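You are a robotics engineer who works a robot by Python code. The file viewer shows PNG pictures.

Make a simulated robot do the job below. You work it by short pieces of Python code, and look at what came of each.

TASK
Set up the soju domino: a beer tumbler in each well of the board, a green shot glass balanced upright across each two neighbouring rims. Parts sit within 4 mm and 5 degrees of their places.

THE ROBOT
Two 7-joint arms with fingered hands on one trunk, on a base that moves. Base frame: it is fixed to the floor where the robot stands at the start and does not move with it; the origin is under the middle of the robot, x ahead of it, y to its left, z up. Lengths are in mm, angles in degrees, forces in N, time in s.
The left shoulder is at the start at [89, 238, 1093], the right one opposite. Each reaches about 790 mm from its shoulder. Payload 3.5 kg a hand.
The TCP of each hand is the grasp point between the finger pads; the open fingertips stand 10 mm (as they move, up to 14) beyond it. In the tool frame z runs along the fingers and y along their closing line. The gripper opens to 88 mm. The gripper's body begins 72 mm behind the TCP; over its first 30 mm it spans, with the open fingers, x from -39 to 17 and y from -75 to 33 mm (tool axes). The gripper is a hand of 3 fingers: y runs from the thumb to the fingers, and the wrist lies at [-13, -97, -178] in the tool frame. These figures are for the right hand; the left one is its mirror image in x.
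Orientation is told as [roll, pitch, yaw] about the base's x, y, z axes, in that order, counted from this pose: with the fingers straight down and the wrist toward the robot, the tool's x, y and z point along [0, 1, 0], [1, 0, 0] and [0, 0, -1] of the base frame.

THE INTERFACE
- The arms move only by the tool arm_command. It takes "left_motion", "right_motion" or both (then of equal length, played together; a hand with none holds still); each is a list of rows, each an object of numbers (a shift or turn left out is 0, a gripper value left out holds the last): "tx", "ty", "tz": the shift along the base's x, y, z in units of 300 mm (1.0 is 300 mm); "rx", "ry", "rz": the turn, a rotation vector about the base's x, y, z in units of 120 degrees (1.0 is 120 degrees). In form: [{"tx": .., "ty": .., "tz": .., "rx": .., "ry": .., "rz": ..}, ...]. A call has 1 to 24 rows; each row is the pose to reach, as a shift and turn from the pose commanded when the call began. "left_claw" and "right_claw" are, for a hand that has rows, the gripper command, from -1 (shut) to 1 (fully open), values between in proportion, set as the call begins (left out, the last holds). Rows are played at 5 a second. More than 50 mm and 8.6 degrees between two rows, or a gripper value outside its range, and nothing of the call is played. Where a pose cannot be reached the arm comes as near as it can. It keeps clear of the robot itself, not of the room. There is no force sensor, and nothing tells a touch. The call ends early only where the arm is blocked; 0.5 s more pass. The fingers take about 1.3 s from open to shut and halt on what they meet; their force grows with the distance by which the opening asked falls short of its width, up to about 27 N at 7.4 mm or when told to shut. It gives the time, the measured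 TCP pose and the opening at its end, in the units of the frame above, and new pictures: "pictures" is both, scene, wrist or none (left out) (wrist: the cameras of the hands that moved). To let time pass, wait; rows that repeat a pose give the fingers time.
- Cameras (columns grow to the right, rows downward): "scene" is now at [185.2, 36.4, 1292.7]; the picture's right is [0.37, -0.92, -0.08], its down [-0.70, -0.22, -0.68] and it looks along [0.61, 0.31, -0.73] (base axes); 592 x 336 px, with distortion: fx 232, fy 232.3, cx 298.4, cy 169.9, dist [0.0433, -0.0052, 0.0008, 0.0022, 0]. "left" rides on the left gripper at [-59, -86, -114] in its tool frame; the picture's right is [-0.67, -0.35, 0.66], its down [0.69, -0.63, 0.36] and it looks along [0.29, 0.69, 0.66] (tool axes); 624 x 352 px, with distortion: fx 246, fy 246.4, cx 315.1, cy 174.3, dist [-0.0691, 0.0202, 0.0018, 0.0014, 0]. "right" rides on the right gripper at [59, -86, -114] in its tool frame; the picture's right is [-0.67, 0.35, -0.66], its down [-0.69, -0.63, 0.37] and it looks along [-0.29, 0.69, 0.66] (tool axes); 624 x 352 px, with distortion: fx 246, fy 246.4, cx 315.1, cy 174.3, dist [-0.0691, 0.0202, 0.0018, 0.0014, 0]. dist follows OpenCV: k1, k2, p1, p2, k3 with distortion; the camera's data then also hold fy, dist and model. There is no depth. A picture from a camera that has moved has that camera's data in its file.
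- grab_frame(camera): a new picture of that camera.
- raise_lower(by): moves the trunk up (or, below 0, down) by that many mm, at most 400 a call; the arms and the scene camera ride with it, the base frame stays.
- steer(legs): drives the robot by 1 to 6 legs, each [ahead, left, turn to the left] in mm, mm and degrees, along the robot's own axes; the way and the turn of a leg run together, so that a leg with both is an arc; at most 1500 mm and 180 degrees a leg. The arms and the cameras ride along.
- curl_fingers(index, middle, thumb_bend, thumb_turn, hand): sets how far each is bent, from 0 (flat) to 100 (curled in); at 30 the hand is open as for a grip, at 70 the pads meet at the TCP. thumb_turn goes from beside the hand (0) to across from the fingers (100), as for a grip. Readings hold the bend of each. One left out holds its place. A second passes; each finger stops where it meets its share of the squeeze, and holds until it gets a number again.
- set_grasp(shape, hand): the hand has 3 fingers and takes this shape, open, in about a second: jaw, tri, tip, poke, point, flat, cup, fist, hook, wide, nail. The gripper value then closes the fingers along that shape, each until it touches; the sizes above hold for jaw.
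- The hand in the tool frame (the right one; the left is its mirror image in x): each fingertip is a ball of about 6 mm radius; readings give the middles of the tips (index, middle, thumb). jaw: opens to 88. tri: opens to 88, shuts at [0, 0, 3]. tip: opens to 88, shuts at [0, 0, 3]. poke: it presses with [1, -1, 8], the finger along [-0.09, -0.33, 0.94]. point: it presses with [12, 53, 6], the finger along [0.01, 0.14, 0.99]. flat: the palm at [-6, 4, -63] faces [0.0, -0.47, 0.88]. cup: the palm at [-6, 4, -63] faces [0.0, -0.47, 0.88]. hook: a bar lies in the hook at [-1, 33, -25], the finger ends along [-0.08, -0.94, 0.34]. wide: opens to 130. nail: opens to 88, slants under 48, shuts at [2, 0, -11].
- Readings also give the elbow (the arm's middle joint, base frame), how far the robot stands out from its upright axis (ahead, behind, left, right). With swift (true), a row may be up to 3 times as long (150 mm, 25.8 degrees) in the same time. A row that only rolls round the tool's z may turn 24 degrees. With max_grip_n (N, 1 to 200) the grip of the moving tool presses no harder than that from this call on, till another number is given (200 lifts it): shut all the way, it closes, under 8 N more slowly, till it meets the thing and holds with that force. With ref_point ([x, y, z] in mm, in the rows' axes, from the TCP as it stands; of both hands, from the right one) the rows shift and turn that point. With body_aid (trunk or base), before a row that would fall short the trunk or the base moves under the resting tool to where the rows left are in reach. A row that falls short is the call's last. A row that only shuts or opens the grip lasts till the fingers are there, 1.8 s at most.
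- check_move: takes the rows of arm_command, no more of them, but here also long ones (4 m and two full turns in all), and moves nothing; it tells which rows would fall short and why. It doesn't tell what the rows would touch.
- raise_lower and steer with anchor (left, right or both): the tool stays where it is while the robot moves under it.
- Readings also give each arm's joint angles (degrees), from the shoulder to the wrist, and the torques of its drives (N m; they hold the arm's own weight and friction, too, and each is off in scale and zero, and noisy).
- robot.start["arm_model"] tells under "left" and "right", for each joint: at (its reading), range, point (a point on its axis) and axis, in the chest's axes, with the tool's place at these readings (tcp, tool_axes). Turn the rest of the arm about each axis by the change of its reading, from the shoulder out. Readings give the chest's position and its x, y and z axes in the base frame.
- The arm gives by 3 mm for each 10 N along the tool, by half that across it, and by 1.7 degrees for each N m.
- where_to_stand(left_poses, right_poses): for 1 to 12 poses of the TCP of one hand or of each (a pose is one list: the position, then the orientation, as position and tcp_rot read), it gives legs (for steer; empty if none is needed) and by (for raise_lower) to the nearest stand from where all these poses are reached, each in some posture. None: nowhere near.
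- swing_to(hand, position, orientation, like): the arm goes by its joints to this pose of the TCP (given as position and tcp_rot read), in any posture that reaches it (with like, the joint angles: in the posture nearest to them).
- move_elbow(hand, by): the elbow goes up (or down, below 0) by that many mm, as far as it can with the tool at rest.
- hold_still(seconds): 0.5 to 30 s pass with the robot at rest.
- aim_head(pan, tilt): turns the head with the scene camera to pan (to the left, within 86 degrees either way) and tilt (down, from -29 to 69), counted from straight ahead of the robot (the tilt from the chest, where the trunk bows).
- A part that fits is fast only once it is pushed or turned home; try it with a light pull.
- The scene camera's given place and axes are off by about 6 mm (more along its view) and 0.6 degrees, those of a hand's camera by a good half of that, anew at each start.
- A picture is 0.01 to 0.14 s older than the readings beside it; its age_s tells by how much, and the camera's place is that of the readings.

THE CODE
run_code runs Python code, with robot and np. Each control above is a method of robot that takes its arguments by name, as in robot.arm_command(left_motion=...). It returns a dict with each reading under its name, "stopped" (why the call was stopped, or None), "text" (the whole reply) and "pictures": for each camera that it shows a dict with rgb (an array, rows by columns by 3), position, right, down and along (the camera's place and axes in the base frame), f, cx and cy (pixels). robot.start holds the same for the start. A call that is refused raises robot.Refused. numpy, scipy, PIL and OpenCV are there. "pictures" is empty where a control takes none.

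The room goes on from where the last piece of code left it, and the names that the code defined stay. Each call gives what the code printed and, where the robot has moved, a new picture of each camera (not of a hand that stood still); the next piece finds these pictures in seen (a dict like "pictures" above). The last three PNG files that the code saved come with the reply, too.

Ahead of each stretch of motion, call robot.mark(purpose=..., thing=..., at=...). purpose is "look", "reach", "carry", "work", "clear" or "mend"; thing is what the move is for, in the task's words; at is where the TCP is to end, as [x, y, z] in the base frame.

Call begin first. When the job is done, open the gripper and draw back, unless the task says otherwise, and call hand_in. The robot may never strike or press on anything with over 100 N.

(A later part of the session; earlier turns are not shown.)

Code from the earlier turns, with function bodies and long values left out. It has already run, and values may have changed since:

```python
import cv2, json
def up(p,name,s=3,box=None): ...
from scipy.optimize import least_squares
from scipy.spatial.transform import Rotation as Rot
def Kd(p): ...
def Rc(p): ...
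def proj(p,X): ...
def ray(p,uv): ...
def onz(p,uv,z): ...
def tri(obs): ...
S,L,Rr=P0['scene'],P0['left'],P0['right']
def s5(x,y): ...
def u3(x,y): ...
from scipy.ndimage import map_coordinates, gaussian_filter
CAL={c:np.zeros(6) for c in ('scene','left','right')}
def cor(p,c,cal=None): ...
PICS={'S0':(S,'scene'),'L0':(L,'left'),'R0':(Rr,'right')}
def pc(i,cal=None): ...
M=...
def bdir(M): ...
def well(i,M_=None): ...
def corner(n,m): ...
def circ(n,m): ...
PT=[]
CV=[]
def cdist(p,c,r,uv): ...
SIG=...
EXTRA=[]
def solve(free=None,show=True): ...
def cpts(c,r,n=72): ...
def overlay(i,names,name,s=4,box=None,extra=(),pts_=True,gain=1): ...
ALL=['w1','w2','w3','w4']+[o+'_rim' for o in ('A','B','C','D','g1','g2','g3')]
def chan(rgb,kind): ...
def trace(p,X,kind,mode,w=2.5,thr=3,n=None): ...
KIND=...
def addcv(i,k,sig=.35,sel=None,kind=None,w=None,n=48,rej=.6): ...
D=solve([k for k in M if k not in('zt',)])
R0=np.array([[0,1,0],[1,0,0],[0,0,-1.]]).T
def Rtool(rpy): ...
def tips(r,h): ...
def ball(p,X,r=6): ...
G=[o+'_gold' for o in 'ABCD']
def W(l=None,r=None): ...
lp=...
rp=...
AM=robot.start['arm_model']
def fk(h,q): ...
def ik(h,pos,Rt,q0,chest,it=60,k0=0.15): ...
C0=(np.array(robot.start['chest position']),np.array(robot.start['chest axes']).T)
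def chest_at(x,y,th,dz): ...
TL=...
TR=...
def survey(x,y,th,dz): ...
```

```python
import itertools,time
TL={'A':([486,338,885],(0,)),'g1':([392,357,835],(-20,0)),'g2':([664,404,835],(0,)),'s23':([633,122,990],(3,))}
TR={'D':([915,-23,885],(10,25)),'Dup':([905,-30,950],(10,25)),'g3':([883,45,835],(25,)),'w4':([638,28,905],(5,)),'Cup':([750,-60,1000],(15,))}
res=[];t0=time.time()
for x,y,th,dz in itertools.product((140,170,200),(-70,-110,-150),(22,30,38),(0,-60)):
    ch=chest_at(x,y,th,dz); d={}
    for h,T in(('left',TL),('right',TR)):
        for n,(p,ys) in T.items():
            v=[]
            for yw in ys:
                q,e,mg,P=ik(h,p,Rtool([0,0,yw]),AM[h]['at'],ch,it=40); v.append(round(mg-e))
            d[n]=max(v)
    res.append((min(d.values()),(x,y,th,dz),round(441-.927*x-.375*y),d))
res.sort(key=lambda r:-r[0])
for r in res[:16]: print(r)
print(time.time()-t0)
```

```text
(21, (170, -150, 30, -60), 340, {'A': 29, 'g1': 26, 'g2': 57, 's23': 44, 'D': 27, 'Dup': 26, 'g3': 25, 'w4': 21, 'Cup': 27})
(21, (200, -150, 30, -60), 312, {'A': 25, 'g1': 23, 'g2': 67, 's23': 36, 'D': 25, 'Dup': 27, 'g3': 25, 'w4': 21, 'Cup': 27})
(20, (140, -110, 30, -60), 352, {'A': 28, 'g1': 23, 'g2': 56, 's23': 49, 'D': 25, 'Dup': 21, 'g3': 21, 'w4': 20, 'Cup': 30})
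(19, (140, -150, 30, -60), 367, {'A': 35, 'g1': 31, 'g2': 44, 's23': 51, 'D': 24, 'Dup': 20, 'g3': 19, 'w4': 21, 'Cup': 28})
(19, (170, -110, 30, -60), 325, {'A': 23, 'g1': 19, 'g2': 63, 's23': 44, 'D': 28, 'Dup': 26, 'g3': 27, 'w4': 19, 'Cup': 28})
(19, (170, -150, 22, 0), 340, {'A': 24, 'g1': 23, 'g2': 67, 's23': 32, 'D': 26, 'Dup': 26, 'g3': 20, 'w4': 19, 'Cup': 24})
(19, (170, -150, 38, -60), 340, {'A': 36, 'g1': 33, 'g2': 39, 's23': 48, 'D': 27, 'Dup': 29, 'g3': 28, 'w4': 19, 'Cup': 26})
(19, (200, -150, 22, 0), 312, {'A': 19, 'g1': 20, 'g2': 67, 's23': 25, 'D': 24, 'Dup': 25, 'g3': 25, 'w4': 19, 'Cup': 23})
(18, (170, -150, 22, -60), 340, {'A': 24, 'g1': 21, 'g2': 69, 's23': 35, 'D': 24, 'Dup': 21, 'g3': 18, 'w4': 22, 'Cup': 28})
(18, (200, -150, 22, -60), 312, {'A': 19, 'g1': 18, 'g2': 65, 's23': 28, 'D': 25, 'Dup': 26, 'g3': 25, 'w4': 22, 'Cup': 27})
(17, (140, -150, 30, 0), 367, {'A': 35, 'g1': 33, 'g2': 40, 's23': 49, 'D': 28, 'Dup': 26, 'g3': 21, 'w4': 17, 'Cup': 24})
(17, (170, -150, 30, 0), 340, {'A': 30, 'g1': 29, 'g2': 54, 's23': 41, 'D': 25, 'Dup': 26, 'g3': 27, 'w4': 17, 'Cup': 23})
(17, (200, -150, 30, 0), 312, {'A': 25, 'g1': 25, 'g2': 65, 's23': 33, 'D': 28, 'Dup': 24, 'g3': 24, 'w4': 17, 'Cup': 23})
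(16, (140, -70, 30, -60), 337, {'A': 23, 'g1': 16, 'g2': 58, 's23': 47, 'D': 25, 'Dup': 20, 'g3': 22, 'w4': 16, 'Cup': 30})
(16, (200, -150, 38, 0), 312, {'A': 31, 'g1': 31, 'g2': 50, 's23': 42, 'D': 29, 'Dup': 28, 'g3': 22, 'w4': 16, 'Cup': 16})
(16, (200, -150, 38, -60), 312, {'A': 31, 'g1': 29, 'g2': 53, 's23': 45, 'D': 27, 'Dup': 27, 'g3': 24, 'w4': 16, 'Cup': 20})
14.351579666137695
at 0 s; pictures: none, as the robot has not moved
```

```python
print([onz(Rr,uv,0)[0] for uv in((0,351),(100,351),(200,351),(300,351),(0,250))])
robot.mark(purpose='look',thing='board and the floor before the table',at=[456,-100,1047])
r=robot.aim_head(pan=5,tilt=39); print(r['text'])
PICS['S1']=(r['pictures']['scene'],'scene')
up(r['pictures']['scene'],'a.png',2.5)
```

```text
[array([210.2,  27. ,   0. ]), array([ 289.4, -177.1,    0. ]), array([ 420.1, -474.4,    0. ]), array([ 618.1, -932.1,    0. ]), array([379.3, 242.6,   0. ])]
t: 1.2
left_position: [446.5, 339.7, 1110.1]
left_tcp_rot: [-0.1, 0.1, 0.0]
left_gripper_width: 87.8
left_shape: jaw
left_bend: [30.0, 30.0, 30.0, 97.0]
left_fingertips: [[-4.7, 48.9, 1.5], [9.8, 49.5, 2.5], [-0.3, -49.3, 1.1]]
left_joint angles: [55.2, 105.6, -10.7, 120.1, 124.8, -96.3, 71.6]
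left_joint torques: [5.58, 7.22, 5.49, -2.06, -0.16, 0.17, 0.11]
left_elbow: [135.3, 523.0, 1187.8]
right_position: [456.2, -100.9, 1047.2]
right_tcp_rot: [0.0, 0.1, 0.0]
right_gripper_width: 87.6
right_shape: jaw
right_bend: [30.0, 30.0, 30.0, 97.0]
right_fingertips: [[5.1, 49.0, 2.4], [-9.1, 50.5, 2.6], [-0.4, -50.2, 0.9]]
right_joint angles: [114.4, 65.3, -72.4, 128.0, -135.8, 106.4, -124.4]
right_joint torques: [9.88, 2.13, 6.21, -2.15, -0.43, 0.03, 0.03]
right_elbow: [319.6, -397.9, 1222.5]
trunk travel left (down, up): [-175.0, 280.0]
robot x, y, heading: [1.0, 0.0, -0.0]
stands out: [520.0, 230.0, 594.0, 459.0]
chest position: [34.7, 0.7, 1094.3]
chest axes: [[0.9781, -0.0002, -0.2079], [0.0, 1.0, -0.0008], [0.2079, 0.0008, 0.9781]]
head pan, tilt: [5.1, 39.0]
at 1 s; pictures: scene, a.png
```

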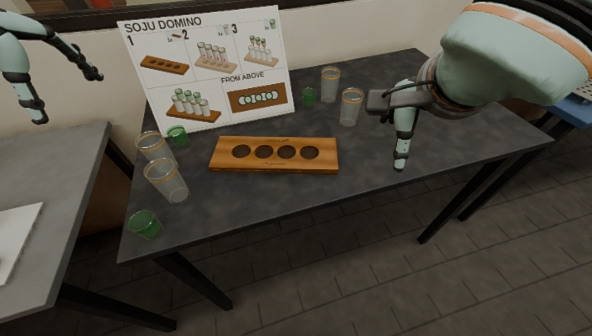

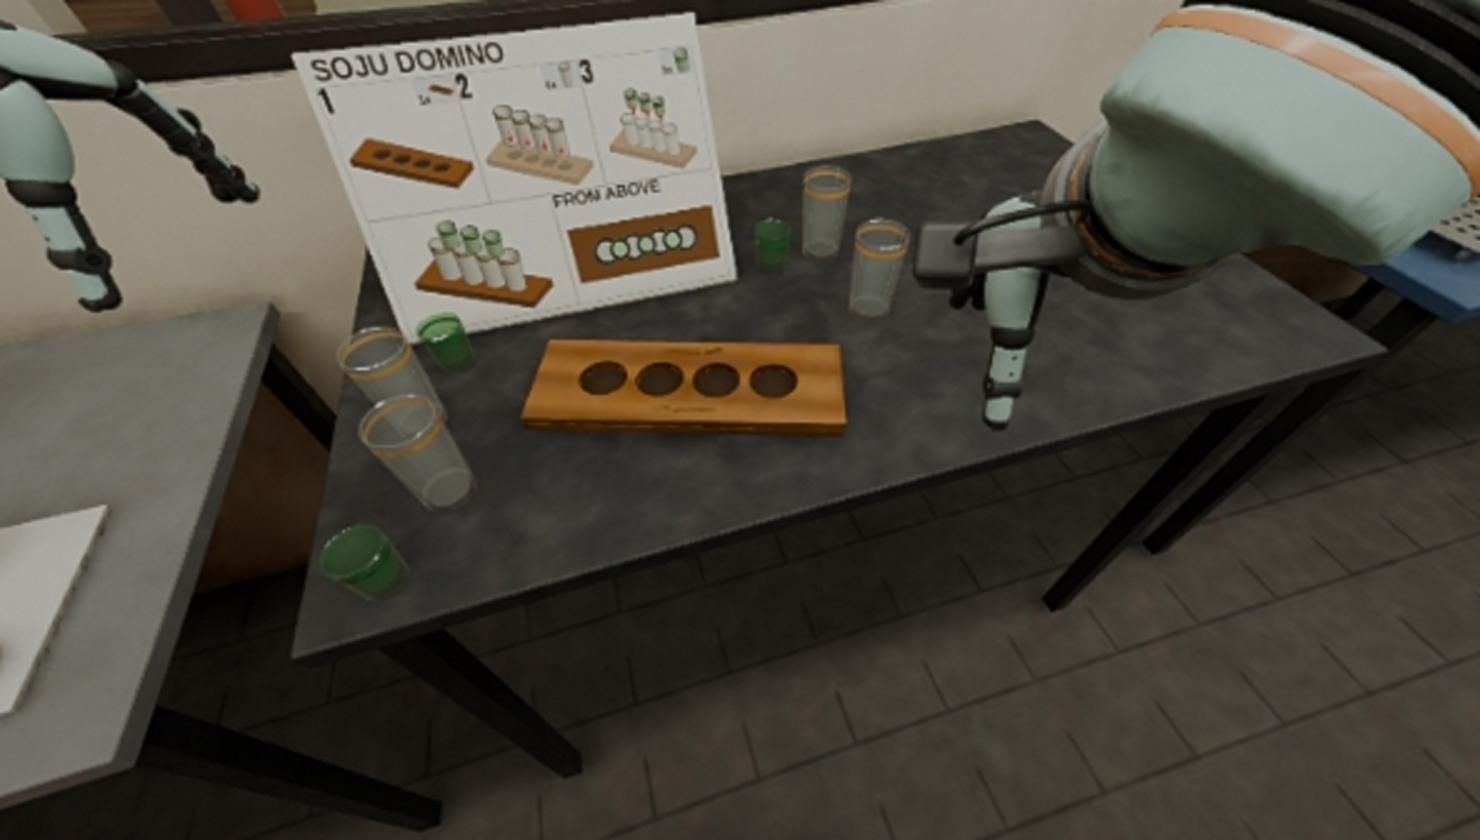

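```python
robot.mark(purpose='reach',thing='beer tumblers',at=[422,351,1110])
r=robot.steer(legs=[[140,-180,26]]); print(r['text'])
PICS['S2']=(r['pictures']['scene'],'scene')
for i,c in(('L2','left'),('R2','right')):
    g=robot.grab_frame(camera=c); PICS[i]=(g['pictures'][c],c)
overlay('S2',ALL+G,'a.png',3);overlay('L2',ALL+G,'b.png',3);overlay('R2',ALL+G,'c.png',3)
```

```text
t: 3.5
left_position: [428.9, 359.6, 1109.4]
left_tcp_rot: [-0.1, 0.1, 26.3]
left_gripper_width: 87.8
left_shape: jaw
left_bend: [30.0, 30.0, 30.0, 97.0]
left_fingertips: [[-4.7, 48.9, 1.5], [9.8, 49.5, 2.5], [-0.3, -49.3, 1.1]]
left_joint angles: [55.2, 105.7, -10.6, 120.1, 124.9, -96.2, 71.6]
left_joint torques: [5.25, 7.44, 5.82, -2.16, -0.13, 0.24, 0.09]
left_elbow: [70.5, 384.7, 1187.8]
right_position: [631.7, -31.6, 1046.2]
right_tcp_rot: [-0.1, 0.1, 26.2]
right_gripper_width: 87.7
right_shape: jaw
right_bend: [30.0, 30.0, 30.0, 97.0]
right_fingertips: [[5.1, 49.0, 2.4], [-9.1, 50.5, 2.6], [-0.4, -50.2, 0.9]]
right_joint angles: [114.4, 65.3, -72.4, 128.0, -135.8, 106.4, -124.4]
right_joint torques: [10.57, 1.62, 5.96, -1.91, -0.41, -0.01, 0.04]
right_elbow: [640.9, -361.0, 1222.5]
trunk travel left (down, up): [-175.0, 280.0]
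robot x, y, heading: [177.1, -138.3, 26.0]
stands out: [520.0, 253.0, 594.0, 459.0]
chest position: [207.9, -123.9, 1096.2]
chest axes: [[0.8784, 0.4303, -0.208], [-0.44, 0.898, -0.0008], [0.1864, 0.0922, 0.9781]]
head pan, tilt: [5.1, 39.0]
at 4 s; pictures: scene, right, left, a.png, b.png, c.png
```

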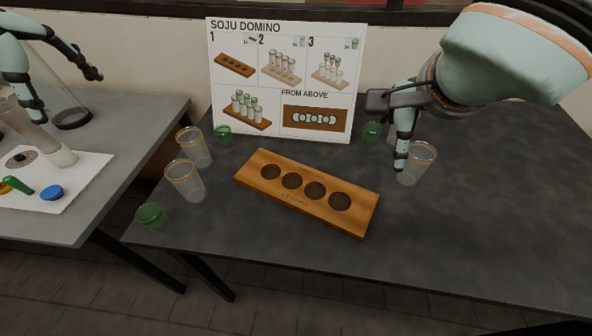

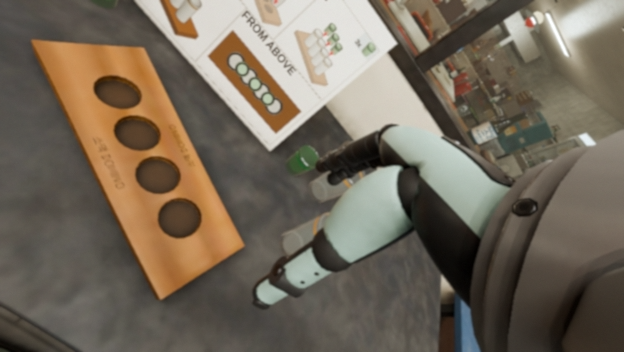

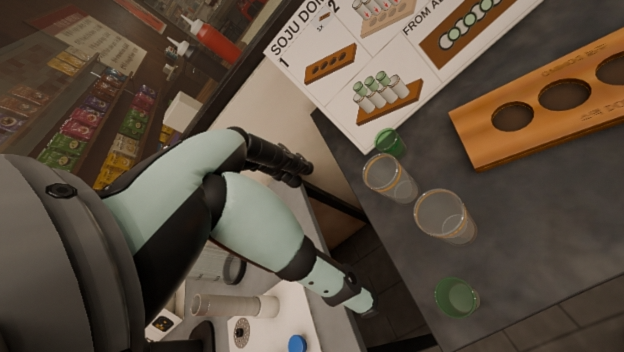

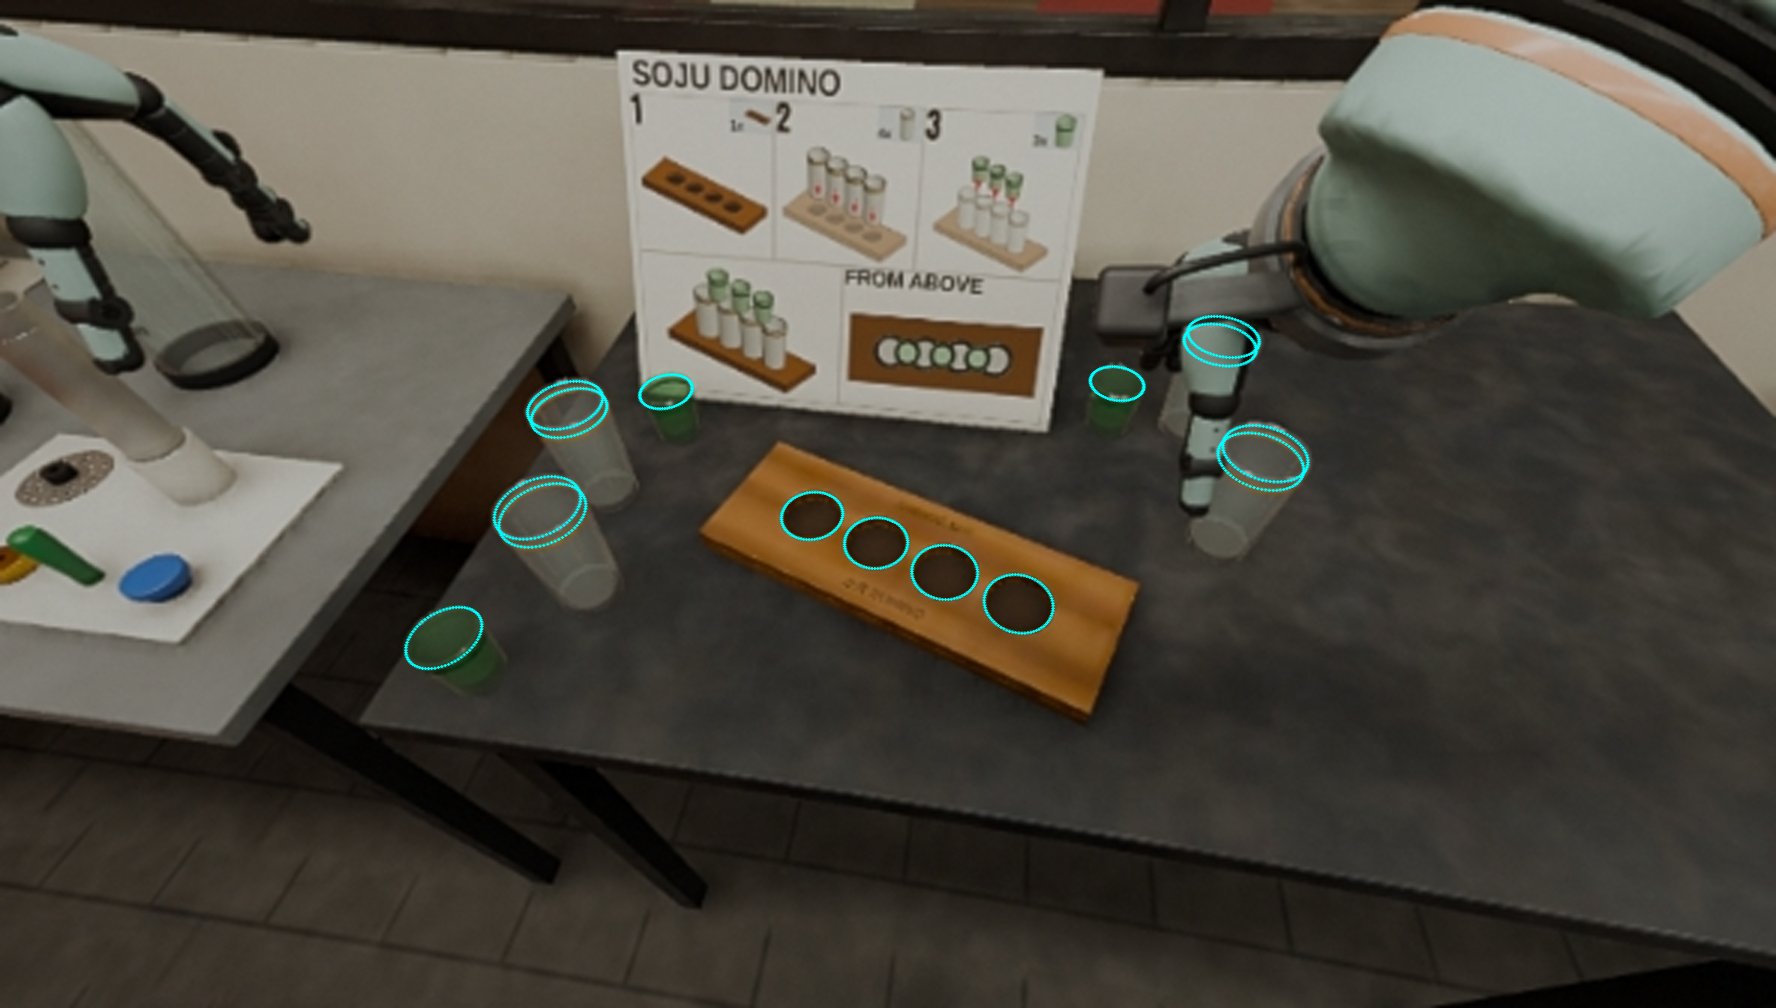

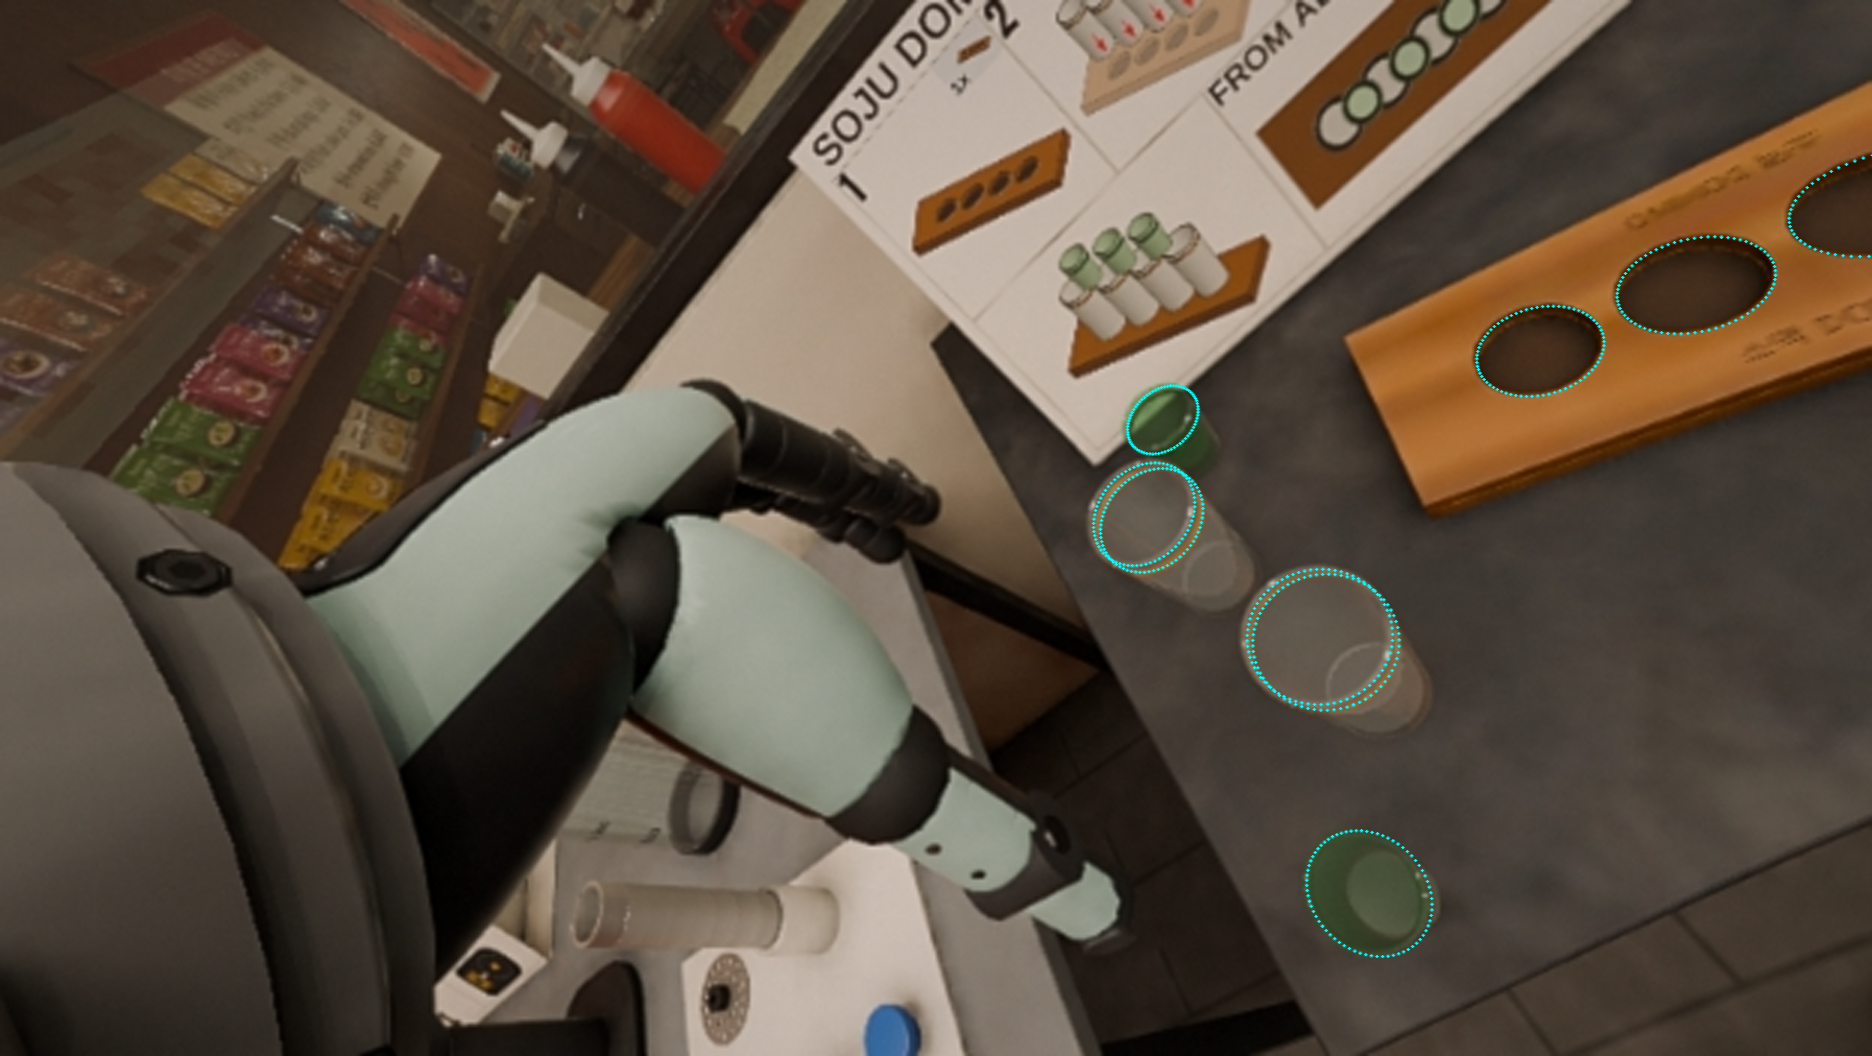

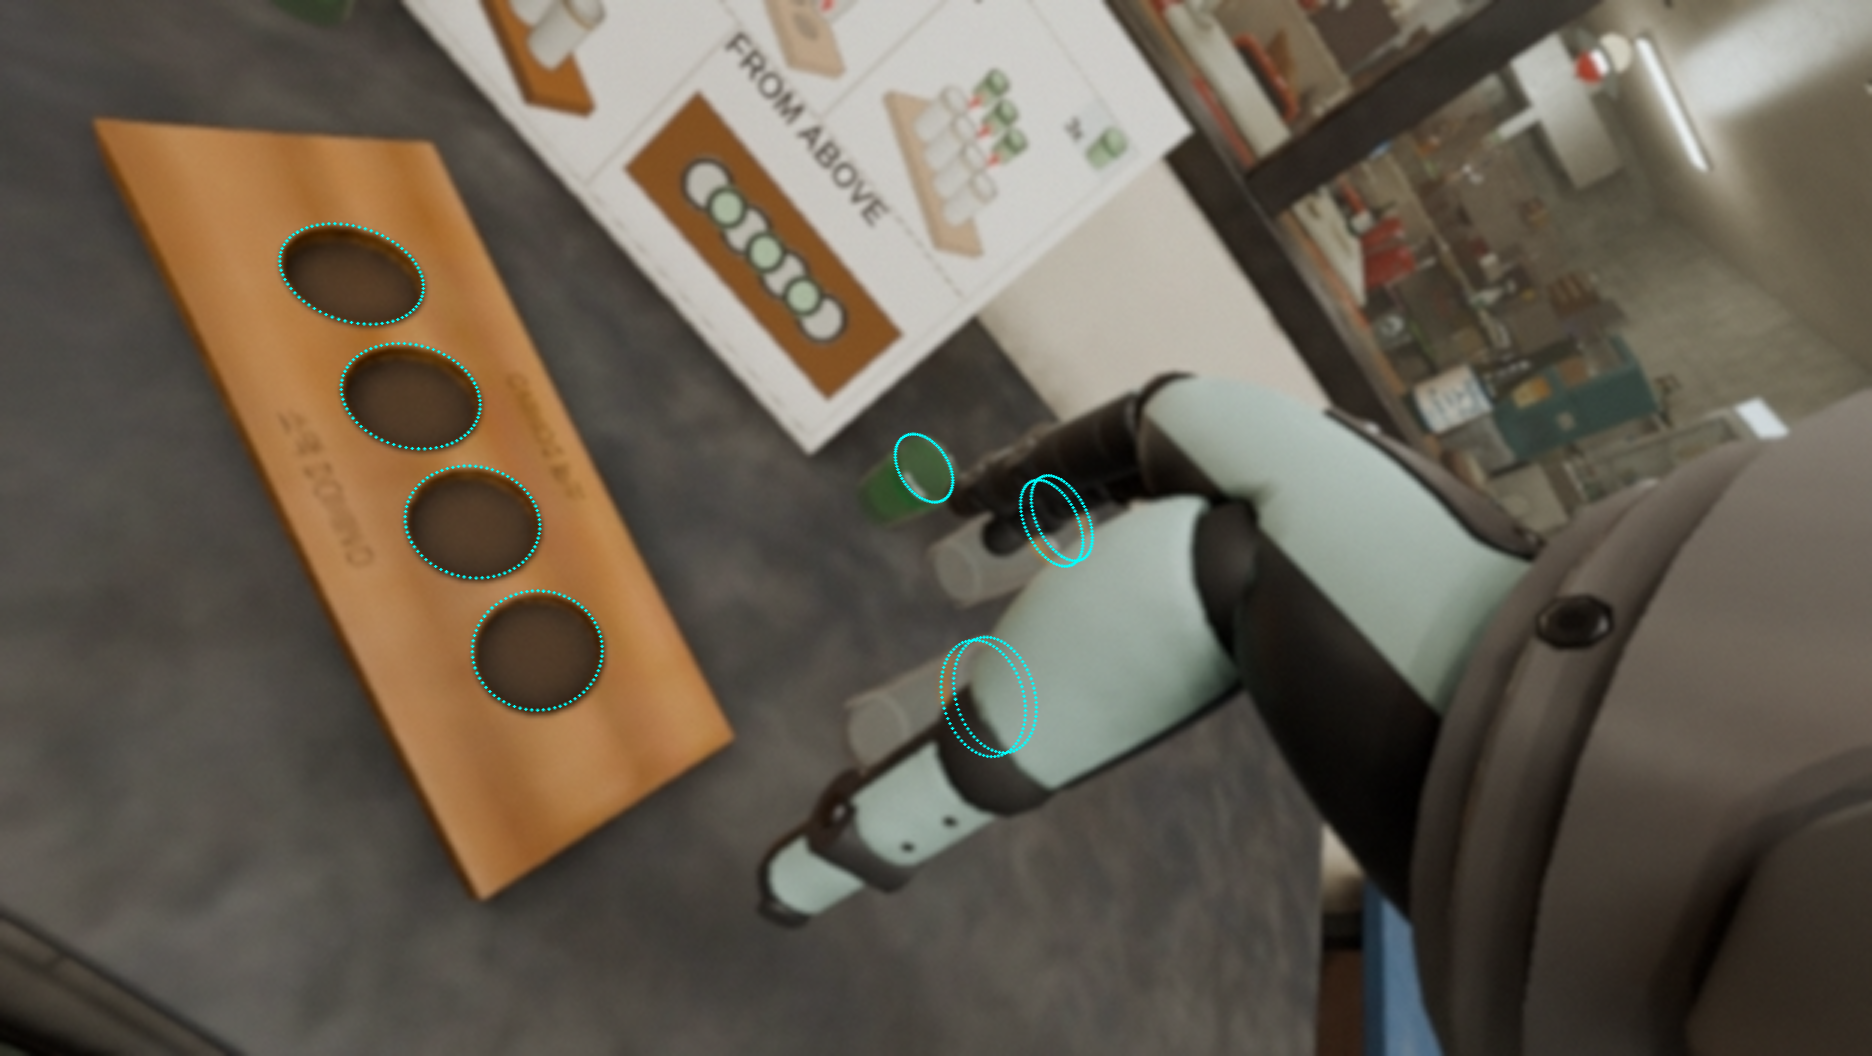

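```python
from scipy.sparse import lil_matrix
PN={}; BIAS={'scene':0.,'left':0.,'right':0.}
def pc(i,cal=None,pn=None):
    p,c=PICS[i]; d=(cal or CAL)[c]+(PN if pn is None else pn).get(i,np.zeros(6)); return cor(p,c,{c:d})
PSIG=np.array([.5,.5,.5,.08,.08,.08])
def solve(free=None,show=True,fix=()):
    free=[k for k in (free or list(M)) if k not in fix]; cams=list(CAL); ids=[i for i in PICS if any(c[0]==i for c in CV+PT)]
    nf=len(free); x0=np.r_[[M[k] for k in free],np.concatenate([CAL[c] for c in cams]),[BIAS[c] for c in cams],np.concatenate([PN.get(i,np.zeros(6)) for i in ids])]
    def unp(x):
        m=dict(M);m.update(zip(free,x)); return m,{c:x[nf+6*i:nf+6*i+6] for i,c in enumerate(cams)},dict(zip(cams,x[nf+18:nf+21])),{k:x[nf+21+6*i:nf+27+6*i] for i,k in enumerate(ids)}
    def f(x,det=False):
        m,cal,bi,pn=unp(x); ps={i:pc(i,cal,pn) for i in ids}; r=[];D=[];own=[]
        for i,k,uv,s in PT:
            X=corner(k,m) if k[0]=='c' else circ(k,m)[0]
            e=(proj(ps[i],X)[0]-uv); r.append(e/s); D.append((i,k,e.round(1))); own+=[i]*2
        for i,k,uv,s in CV:
            c,rr=circ(k,m); e=cdist(ps[i],c,rr,uv)-(bi[PICS[i][1]] if k[0]=='w' else 0); r.append(e/s*np.sqrt(min(1,6/len(e)))); D.append((i,k,len(e),round(float(e.mean()),2),round(float(e.std()),2))); own+=[i]*len(e)
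        for i in ids: r.append(pn[i]/PSIG); own+=[i]*6
        for g in EXTRA: r.append(np.atleast_1d(g(m,cal,ps)))
        for c in cams: r.append(cal[c]/SIG[c]); r.append([bi[c]/.15])
        r.append((x[:nf]-x0[:nf])/50)
        r=np.concatenate(r)
        return (D,own,len(r)) if det else r
    _,own,n=f(x0,True); own=np.array(own)
    def jac(x):
        r0=f(x); J=np.zeros((n,len(x)))
        for j in range(nf+21):
            y=x.copy();y[j]+=1e-3;J[:,j]=(f(y)-r0)/1e-3
        for a in range(6):
            y=x.copy();y[nf+21+a::6]+=1e-3;d=(f(y)-r0)/1e-3
            for j,i in enumerate(ids):
                w=np.where(own==i)[0];J[w,nf+21+6*j+a]=d[w]
        return J
    o=least_squares(f,x0,jac,loss='soft_l1',f_scale=2,x_scale='jac',max_nfev=12,ftol=1e-4)
    m,cal,bi,pn=unp(o.x);M.update(m);CAL.update(cal);BIAS.update(bi);PN.update(pn)
    sd=np.sqrt(np.diag(np.linalg.inv(o.jac.T@o.jac)))
    if show:
        print('cost %.1f'%o.cost); print(', '.join(f'{k} {M[k]:.1f}±{s:.1f}' for k,s in zip(free,sd) if s<45))
        for j,c in enumerate(cams): print(c,np.round(CAL[c],2).tolist(),np.round(sd[nf+6*j:nf+6*j+6],2).tolist(),round(BIAS[c],2))
    return f(o.x,True)[0]
for i in('S1','S2','R2'):
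    for k in ('w1','w2','w3','w4'): addcv(i,k,sig=.2)
for k in ('w1','w2'): addcv('L2',k,sig=.2)
for i in('S0','L0','R0'):
    for k in ('w1','w2','w3','w4'): addcv(i,k,sig=.2)
for i,os in (('S0','ABCD'),('S1','ABCD'),('S2','ABC'),('L0','AB'),('L2','AB'),('R0','CD')):
    for o in os: print(i,o,addcv(i,o+'_gold',w=2,sig=.3),end='; ')
for i,os in (('L2','AB'),('S2','AB')):
    for o in os: print(i,o,addcv(i,o+'_rim',w=1.5),end='; ')
for i,o in (('L2','g1'),): print(i,o,addcv(i,o+'_rim'))
for i in('S0','S1','S2','R0','R2','L0'):
    for o in('g1','g2','g3'):
        if (i,o) in(('R0','g1'),('R0','g2'),('R2','g1'),('R2','g2'),('L0','g1'),('L0','g2')): continue
        print(i,o,addcv(i,o+'_rim',sel=lambda a,uv:abs(a)<95,sig=.5),end='; ')
t0=time.time();D=solve(fix=('zt',));print(time.time()-t0)
up(np.clip(PICS['L2'][0]['rgb']*2.,0,255).astype(np.uint8),'a.png',9,(350,115,500,255))
up(np.clip(PICS['L2'][0]['rgb']*2.,0,255).astype(np.uint8),'b.png',9,(440,60,610,180))
up(np.clip(PICS['S2'][0]['rgb']*2.,0,255).astype(np.uint8),'c.png',10,(125,115,260,240))
```

```text
S0 A (48, array([-0.2, -0.1,  0. ])); S0 B (47, array([-0.5, -0.2, -0.2])); S0 C (48, array([-0.2,  0.1, -0.1])); S0 D (48, array([-0.7, -0. , -0.4])); S1 A (48, array([ 0.2, -0.8,  0.1])); S1 B (48, array([ 0.1, -0.7, -0. ])); S1 C (48, array([-0.8, -0.4, -0.2])); S1 D (48, array([-0.8, -0.6, -0.6])); S2 A (48, array([ 0.1, -0.3,  0.1])); S2 B (48, array([-0.2, -0.3,  0.2])); S2 C (40, array([ 0.5, -0.8,  0.1])); L0 A (46, array([-0.3, -0.2,  0.3])); L0 B (46, array([-0.3, -0.2,  0.2])); L2 A (46, array([0.4, 1.1, 0.5])); L2 B (48, array([0.9, 1.5, 0.4])); R0 C (48, array([-0., -0., -0.])); R0 D (48, array([-0.7,  0.1, -0.5])); L2 A (48, array([0.5, 1.2, 0.3])); L2 B (46, array([1.4, 1.7, 0.3])); S2 A (45, array([0.2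, 0.4, 0.1])); S2 B (43, array([ 0.4,  0.5, -0.1])); L2 g1 (47, array([0.2, 1.4, 0.1]))
S0 g1 (25, array([ 0.6,  1.2, -0.3])); S0 g2 (25, array([ 2.7,  3.3, -1.1])); S0 g3 (25, array([ 2.1, -0.5, -1.8])); S1 g1 (25, array([ 0.9,  0.7, -0.1])); S1 g2 (26, array([ 3.8,  2.5, -1.1])); S1 g3 (26, array([ 3. , -1. , -1.9])); S2 g1 (25, array([ 0.2,  1. , -0.1])); S2 g2 (26, array([ 2. ,  3.2, -0.8])); S2 g3 (25, array([ 1.2, -1. , -0.6])); R0 g3 (24, array([ 0.9, -0.1, -1.3])); R2 g3 (23, array([ 3.2,  0.6, -2.8])); L0 g3 (24, array([ 2.2, -1.9, -0.8])); cost 84.6
bx 633.6±1.9, by 120.6±1.4, ba 2.7±0.2, sp 62.7±0.3, zb 824.3±2.9, rw 26.3±0.2, bl 168.6±1.0, bw 59.4±0.6, H 116.7±2.6, rt 28.5±0.2, hg 107.8±2.6, rg 29.2±0.2, h 62.1±2.9, rs 23.8±0.2, Ax 486.1±1.3, Ay 336.9±1.2, Bx 570.6±1.7, By 403.0±1.5, Cx 792.8±2.9, Cy -86.2±2.4, Dx 916.2±3.6, Dy -23.9±2.3, g1x 392.7±1.2, g1y 355.5±1.3, g2x 664.5±2.2, g2y 403.8±1.8, g3x 881.4±3.3, g3y 43.6±2.1
scene [0.63, -3.46, 6.58, 0.45, 0.03, -0.06] [1.53, 1.77, 2.09, 0.11, 0.13, 0.13] 0.05
left [0.22, -0.96, 2.97, 0.17, 0.2, -0.19] [1.46, 1.27, 1.78, 0.14, 0.14, 0.13] -0.01
right [0.43, 2.14, -4.18, 0.24, 0.12, -0.05] [1.62, 1.73, 1.89, 0.16, 0.12, 0.13] 0.21
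19.473082304000854
at 4 s; pictures: a.png, b.png, c.png
```

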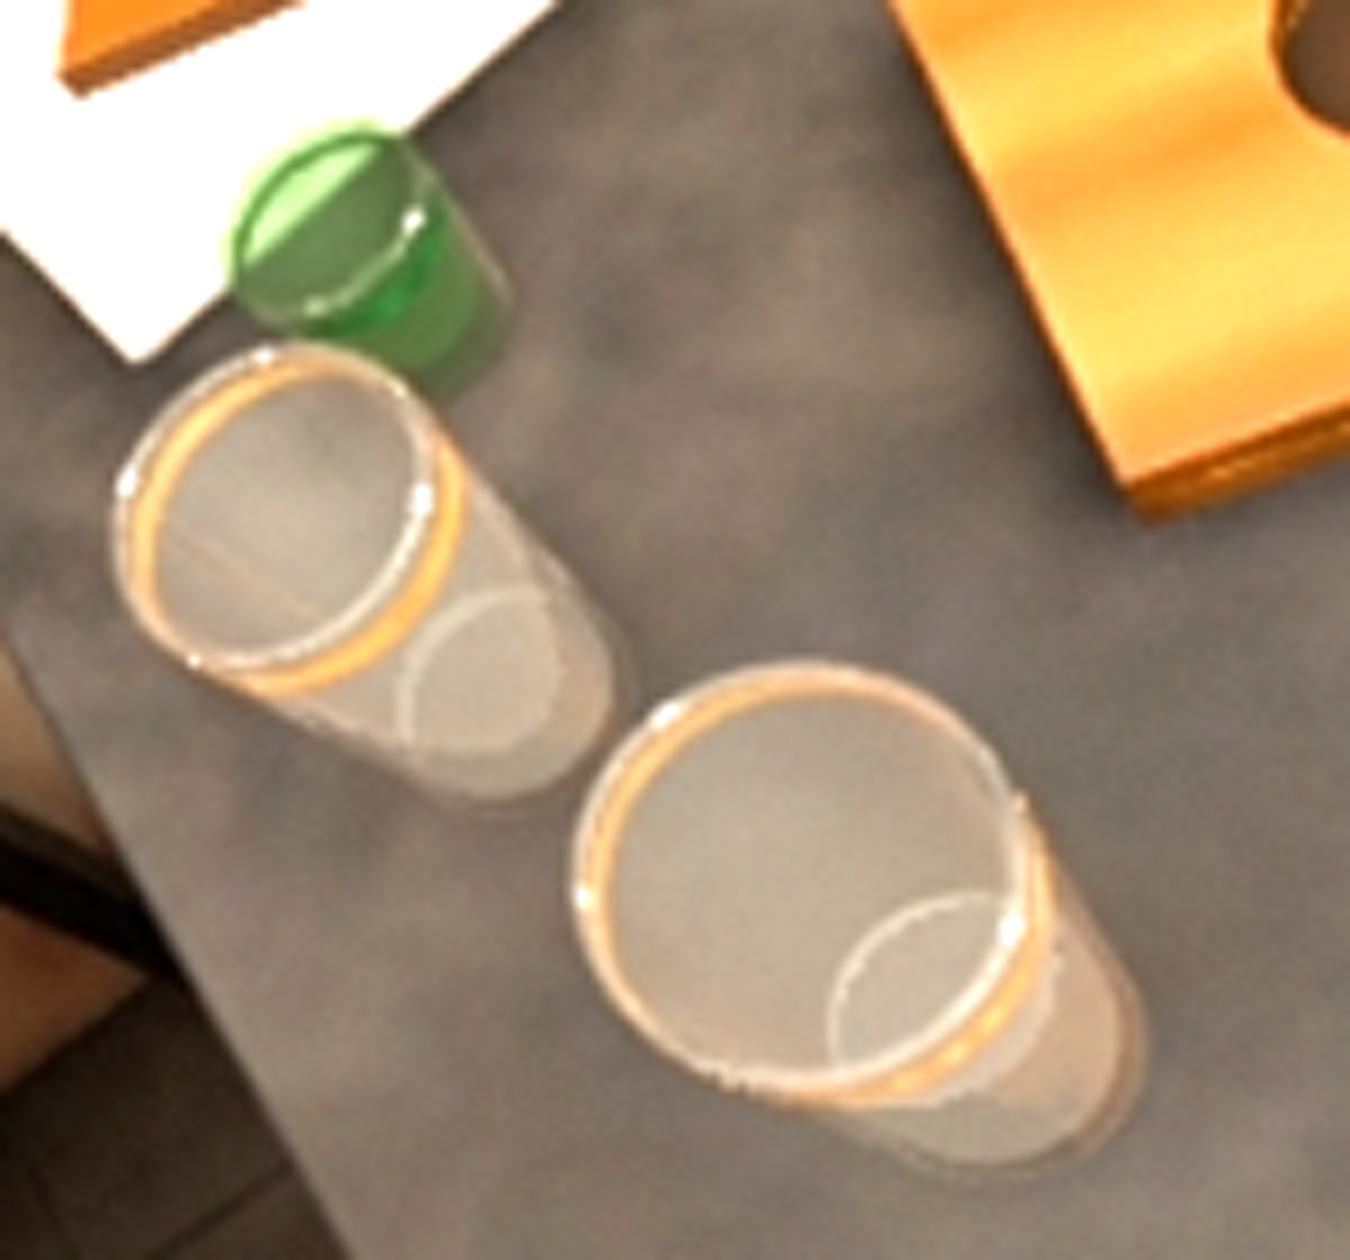

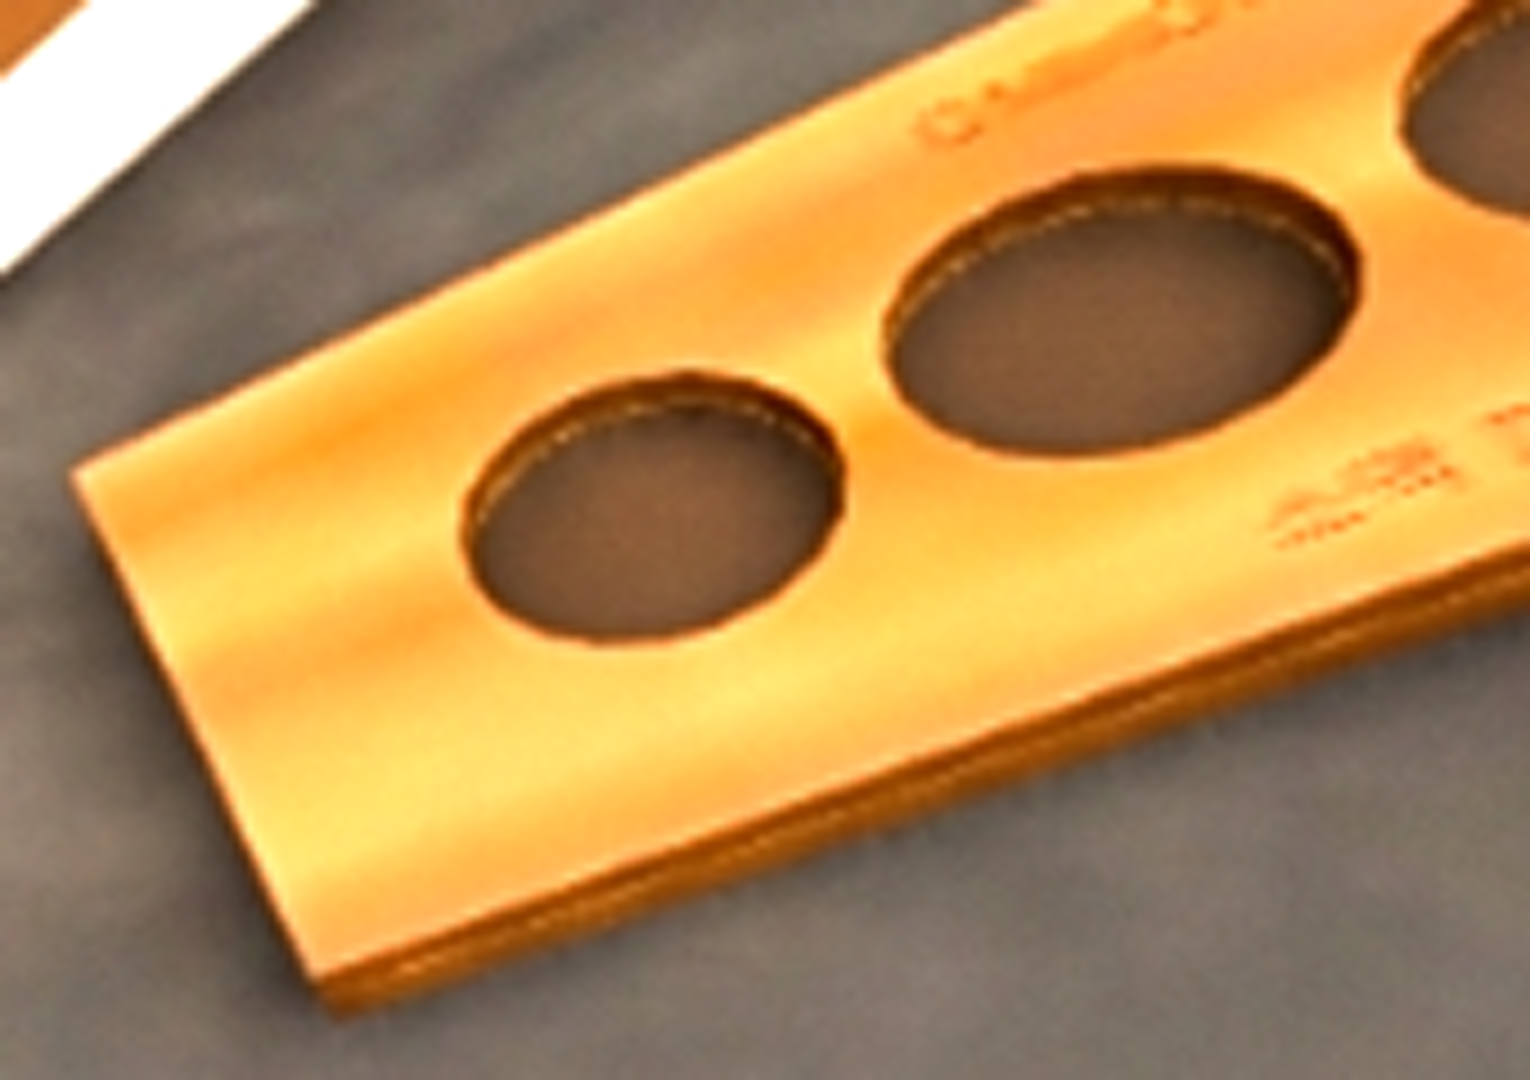

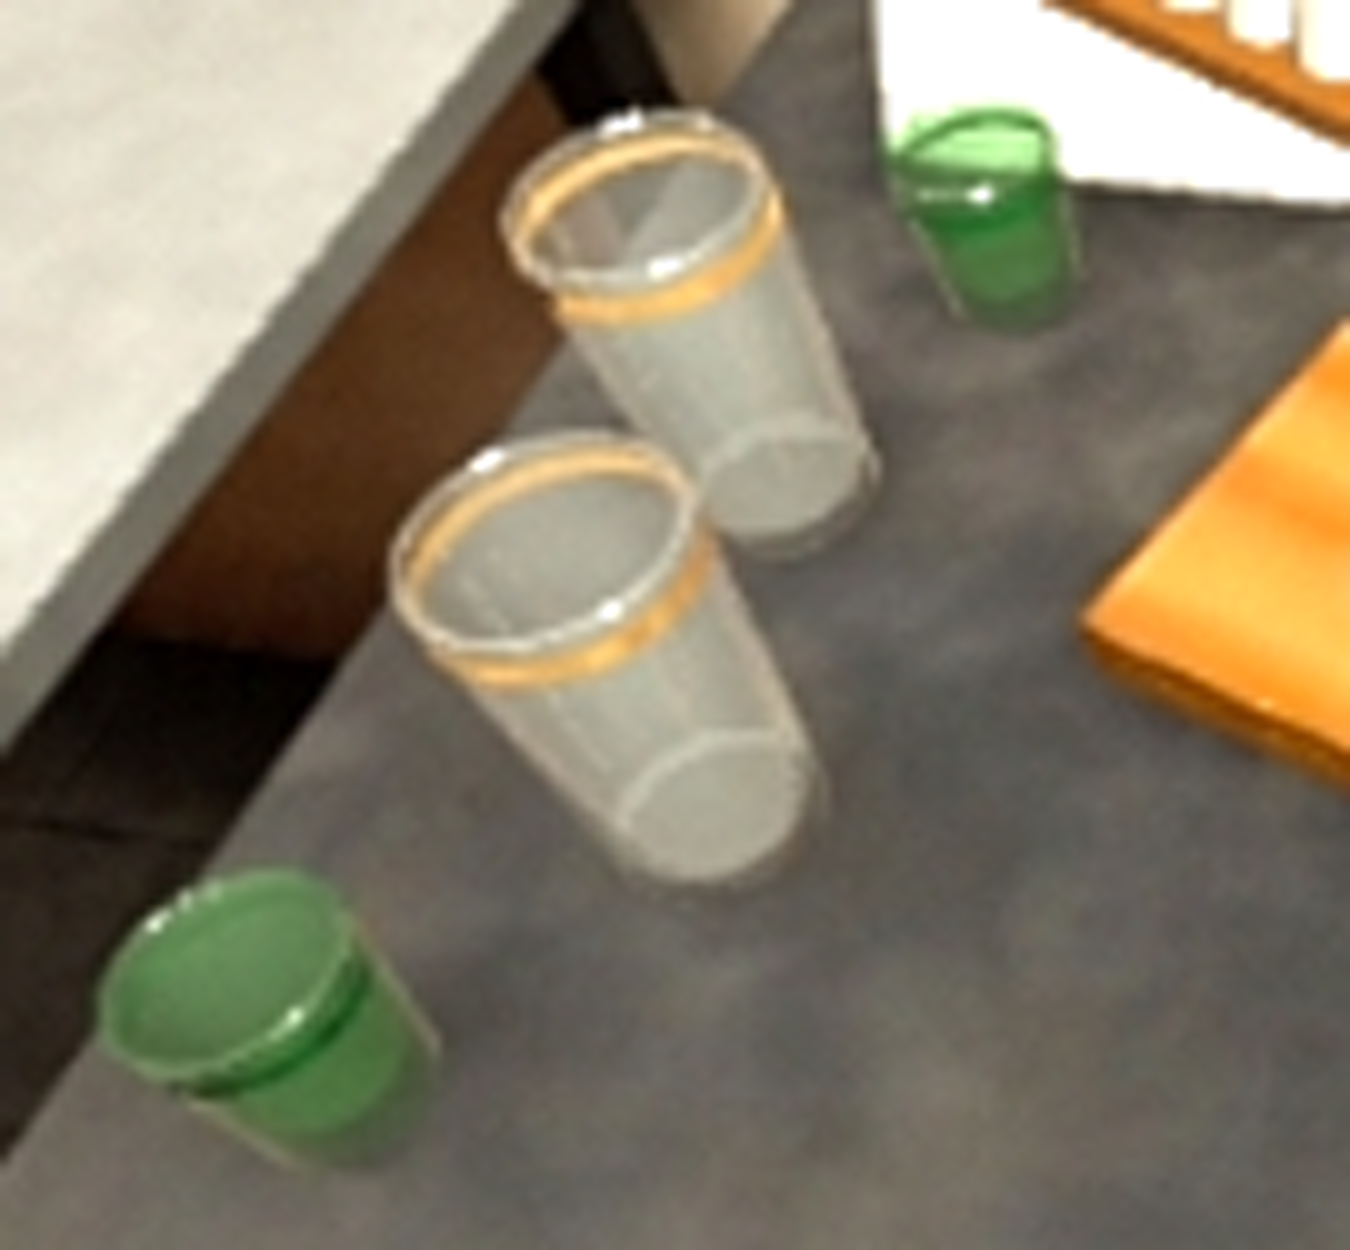

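```python
def px(box,s,L_): return (np.array(L_,float)+.5)/s-.5+np.array(box[:2])
def fitc(obs,xy,z0,r0,fixr=False):
    f=lambda x:np.concatenate([cdist(pc(i),np.r_[c,x[0]],r0 if fixr else x[1],uv) for (i,uv),c in zip(obs,xy)])
    o=least_squares(f,[z0,r0]); return o.x,o.fun.std()
xy=lambda o:np.array([M[o+'x'],M[o+'y']])
ob=[('L2',px((350,115),9,[(1148,1045),(1130,1115),(1090,1152),(1040,1172),(980,1177),(920,1165)])),('L2',px((350,115),9,[(632,690),(610,755),(560,800),(490,815),(440,800)])),
('S2',px((125,115),10,[(833,810),(805,865),(760,895),(700,905),(650,893)])),('S2',px((125,115),10,[(880,470),(855,520),(800,553),(760,558)]))]
print('base',fitc(ob,[xy(o) for o in 'ABAB'],800,24))
ob=[('L2',px((350,115),9,[(828,1030),(856,945),(920,898),(980,888),(1120,1045),(1070,1135),(990,1160)])),('L2',px((350,115),9,[(397,720),(430,635),(520,588),(612,690),(570,765),(490,798)])),
('S2',px((125,115),10,[(615,820),(660,760),(750,728),(808,790),(770,855),(690,882)]))]
print('floor',fitc(ob,[xy(o) for o in 'ABA'],810,22))
ob=[('L2',px((440,60),9,[(690,410),(580,432),(780,430)])),('L2',px((440,60),9,[(1170,214),(1000,252),(1290,240)]))]
print('well floor',fitc(ob,[well(1),well(2)],815,26.3,True))
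c=corner('cNL',M)
for i,uv in(('L2',px((440,60),9,[(340,1018)])),('L2',px((440,60),9,[(315,978)])),('L0',px((320,165),8,[(872,212)])),('L0',px((320,165),8,[(846,184)])),('S2',px((125,115),10,[(1100,665)])),('S2',px((125,115),10,[(1083,625)]))):
    o=least_squares(lambda z:(proj(pc(i),[c[0],c[1],z[0]])-uv)[0],[810]);print(i,o.x,o.fun)
print('sign R',tri([(pc('S0'),s5(904,561)),(pc('L0'),u3(1249,160)),(pc('R0'),u3(736,178)),(pc('R2'),u3(810,455)),(pc('S2'),u3(1048,431))]))
print('sign L',tri([(pc('S0'),s5(278,600)),(pc('L0'),u3(985,632)),(pc('L2'),u3(1094,465))]))
print('sign TR',tri([(pc('S0'),s5(916,41)),(pc('R2'),u3(1193,131)),(pc('S2'),u3(1102,71))]))
print('sign TL',tri([(pc('S0'),s5(212,104)),(pc('L2'),u3(789,157)),(pc('S2'),u3(617,51))]))
print('table FL',tri([(pc('S0'),s5(20,1108)),(pc('S2'),u3(361,721)),(pc('S1'),np.array([292,657])/2.5-.3)]))
ob=[('S2',px((125,115),10,[(440,1065),(415,1125),(370,1165),(310,1172)])),('S2',px((125,115),10,[(1082,280),(1060,318),(1015,338),(970,328)])),('L2',px((350,115),9,[(515,305),(495,360),(450,398)]))]
print('shot base',fitc(ob,[xy(o) for o in ('g1','g2','g2')],803,18))
```

```text
base (array([801.7,  24.3]), np.float64(0.465073377560594))
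floor (array([809.3,  22.5]), np.float64(0.3801196132909847))
well floor (array([812.3,  26.3]), np.float64(0.24022760439196925))
L2 [804.] [-0.4  0.2]
L2 [822.9] [-0.1  0. ]
L0 [807.3] [ 0.2 -0.2]
L0 [824.4] [ 0.1 -0.1]
S2 [805.8] [-0.4  0.1]
S2 [822.8] [-0.2  0.1]
sign R (array([844. ,  86.9, 804.1]), [array([-0.2, -0. ]), array([0.3, 0.2]), array([ 0. , -0.3]), array([ 0.3, -0. ]), array([0.2, 0.1])])
sign L (array([684.5, 473.3, 807.1]), [array([ 0.1, -0.1]), array([-0.4,  0.4]), array([ 0.5, -0. ])])
sign TR (array([ 979.4,  143.2, 1064.6]), [array([ 0.3, -0.3]), array([-1.,  0.]), array([ 0.2, -0.3])])
sign TL (array([ 826.2,  531.7, 1063.1]), [array([-0. ,  0.2]), array([-0. , -0.1]), array([-0. , -0.2])])
table FL (array([325. , 399.9, 797.6]), [array([0. , 0.4]), array([-0.1, -0.3]), array([ 0.2, -0.2])])
shot base (array([799.5,  18.8]), np.float64(0.31416733819140336))
at 4 s; pictures: none, as the robot has not moved
```

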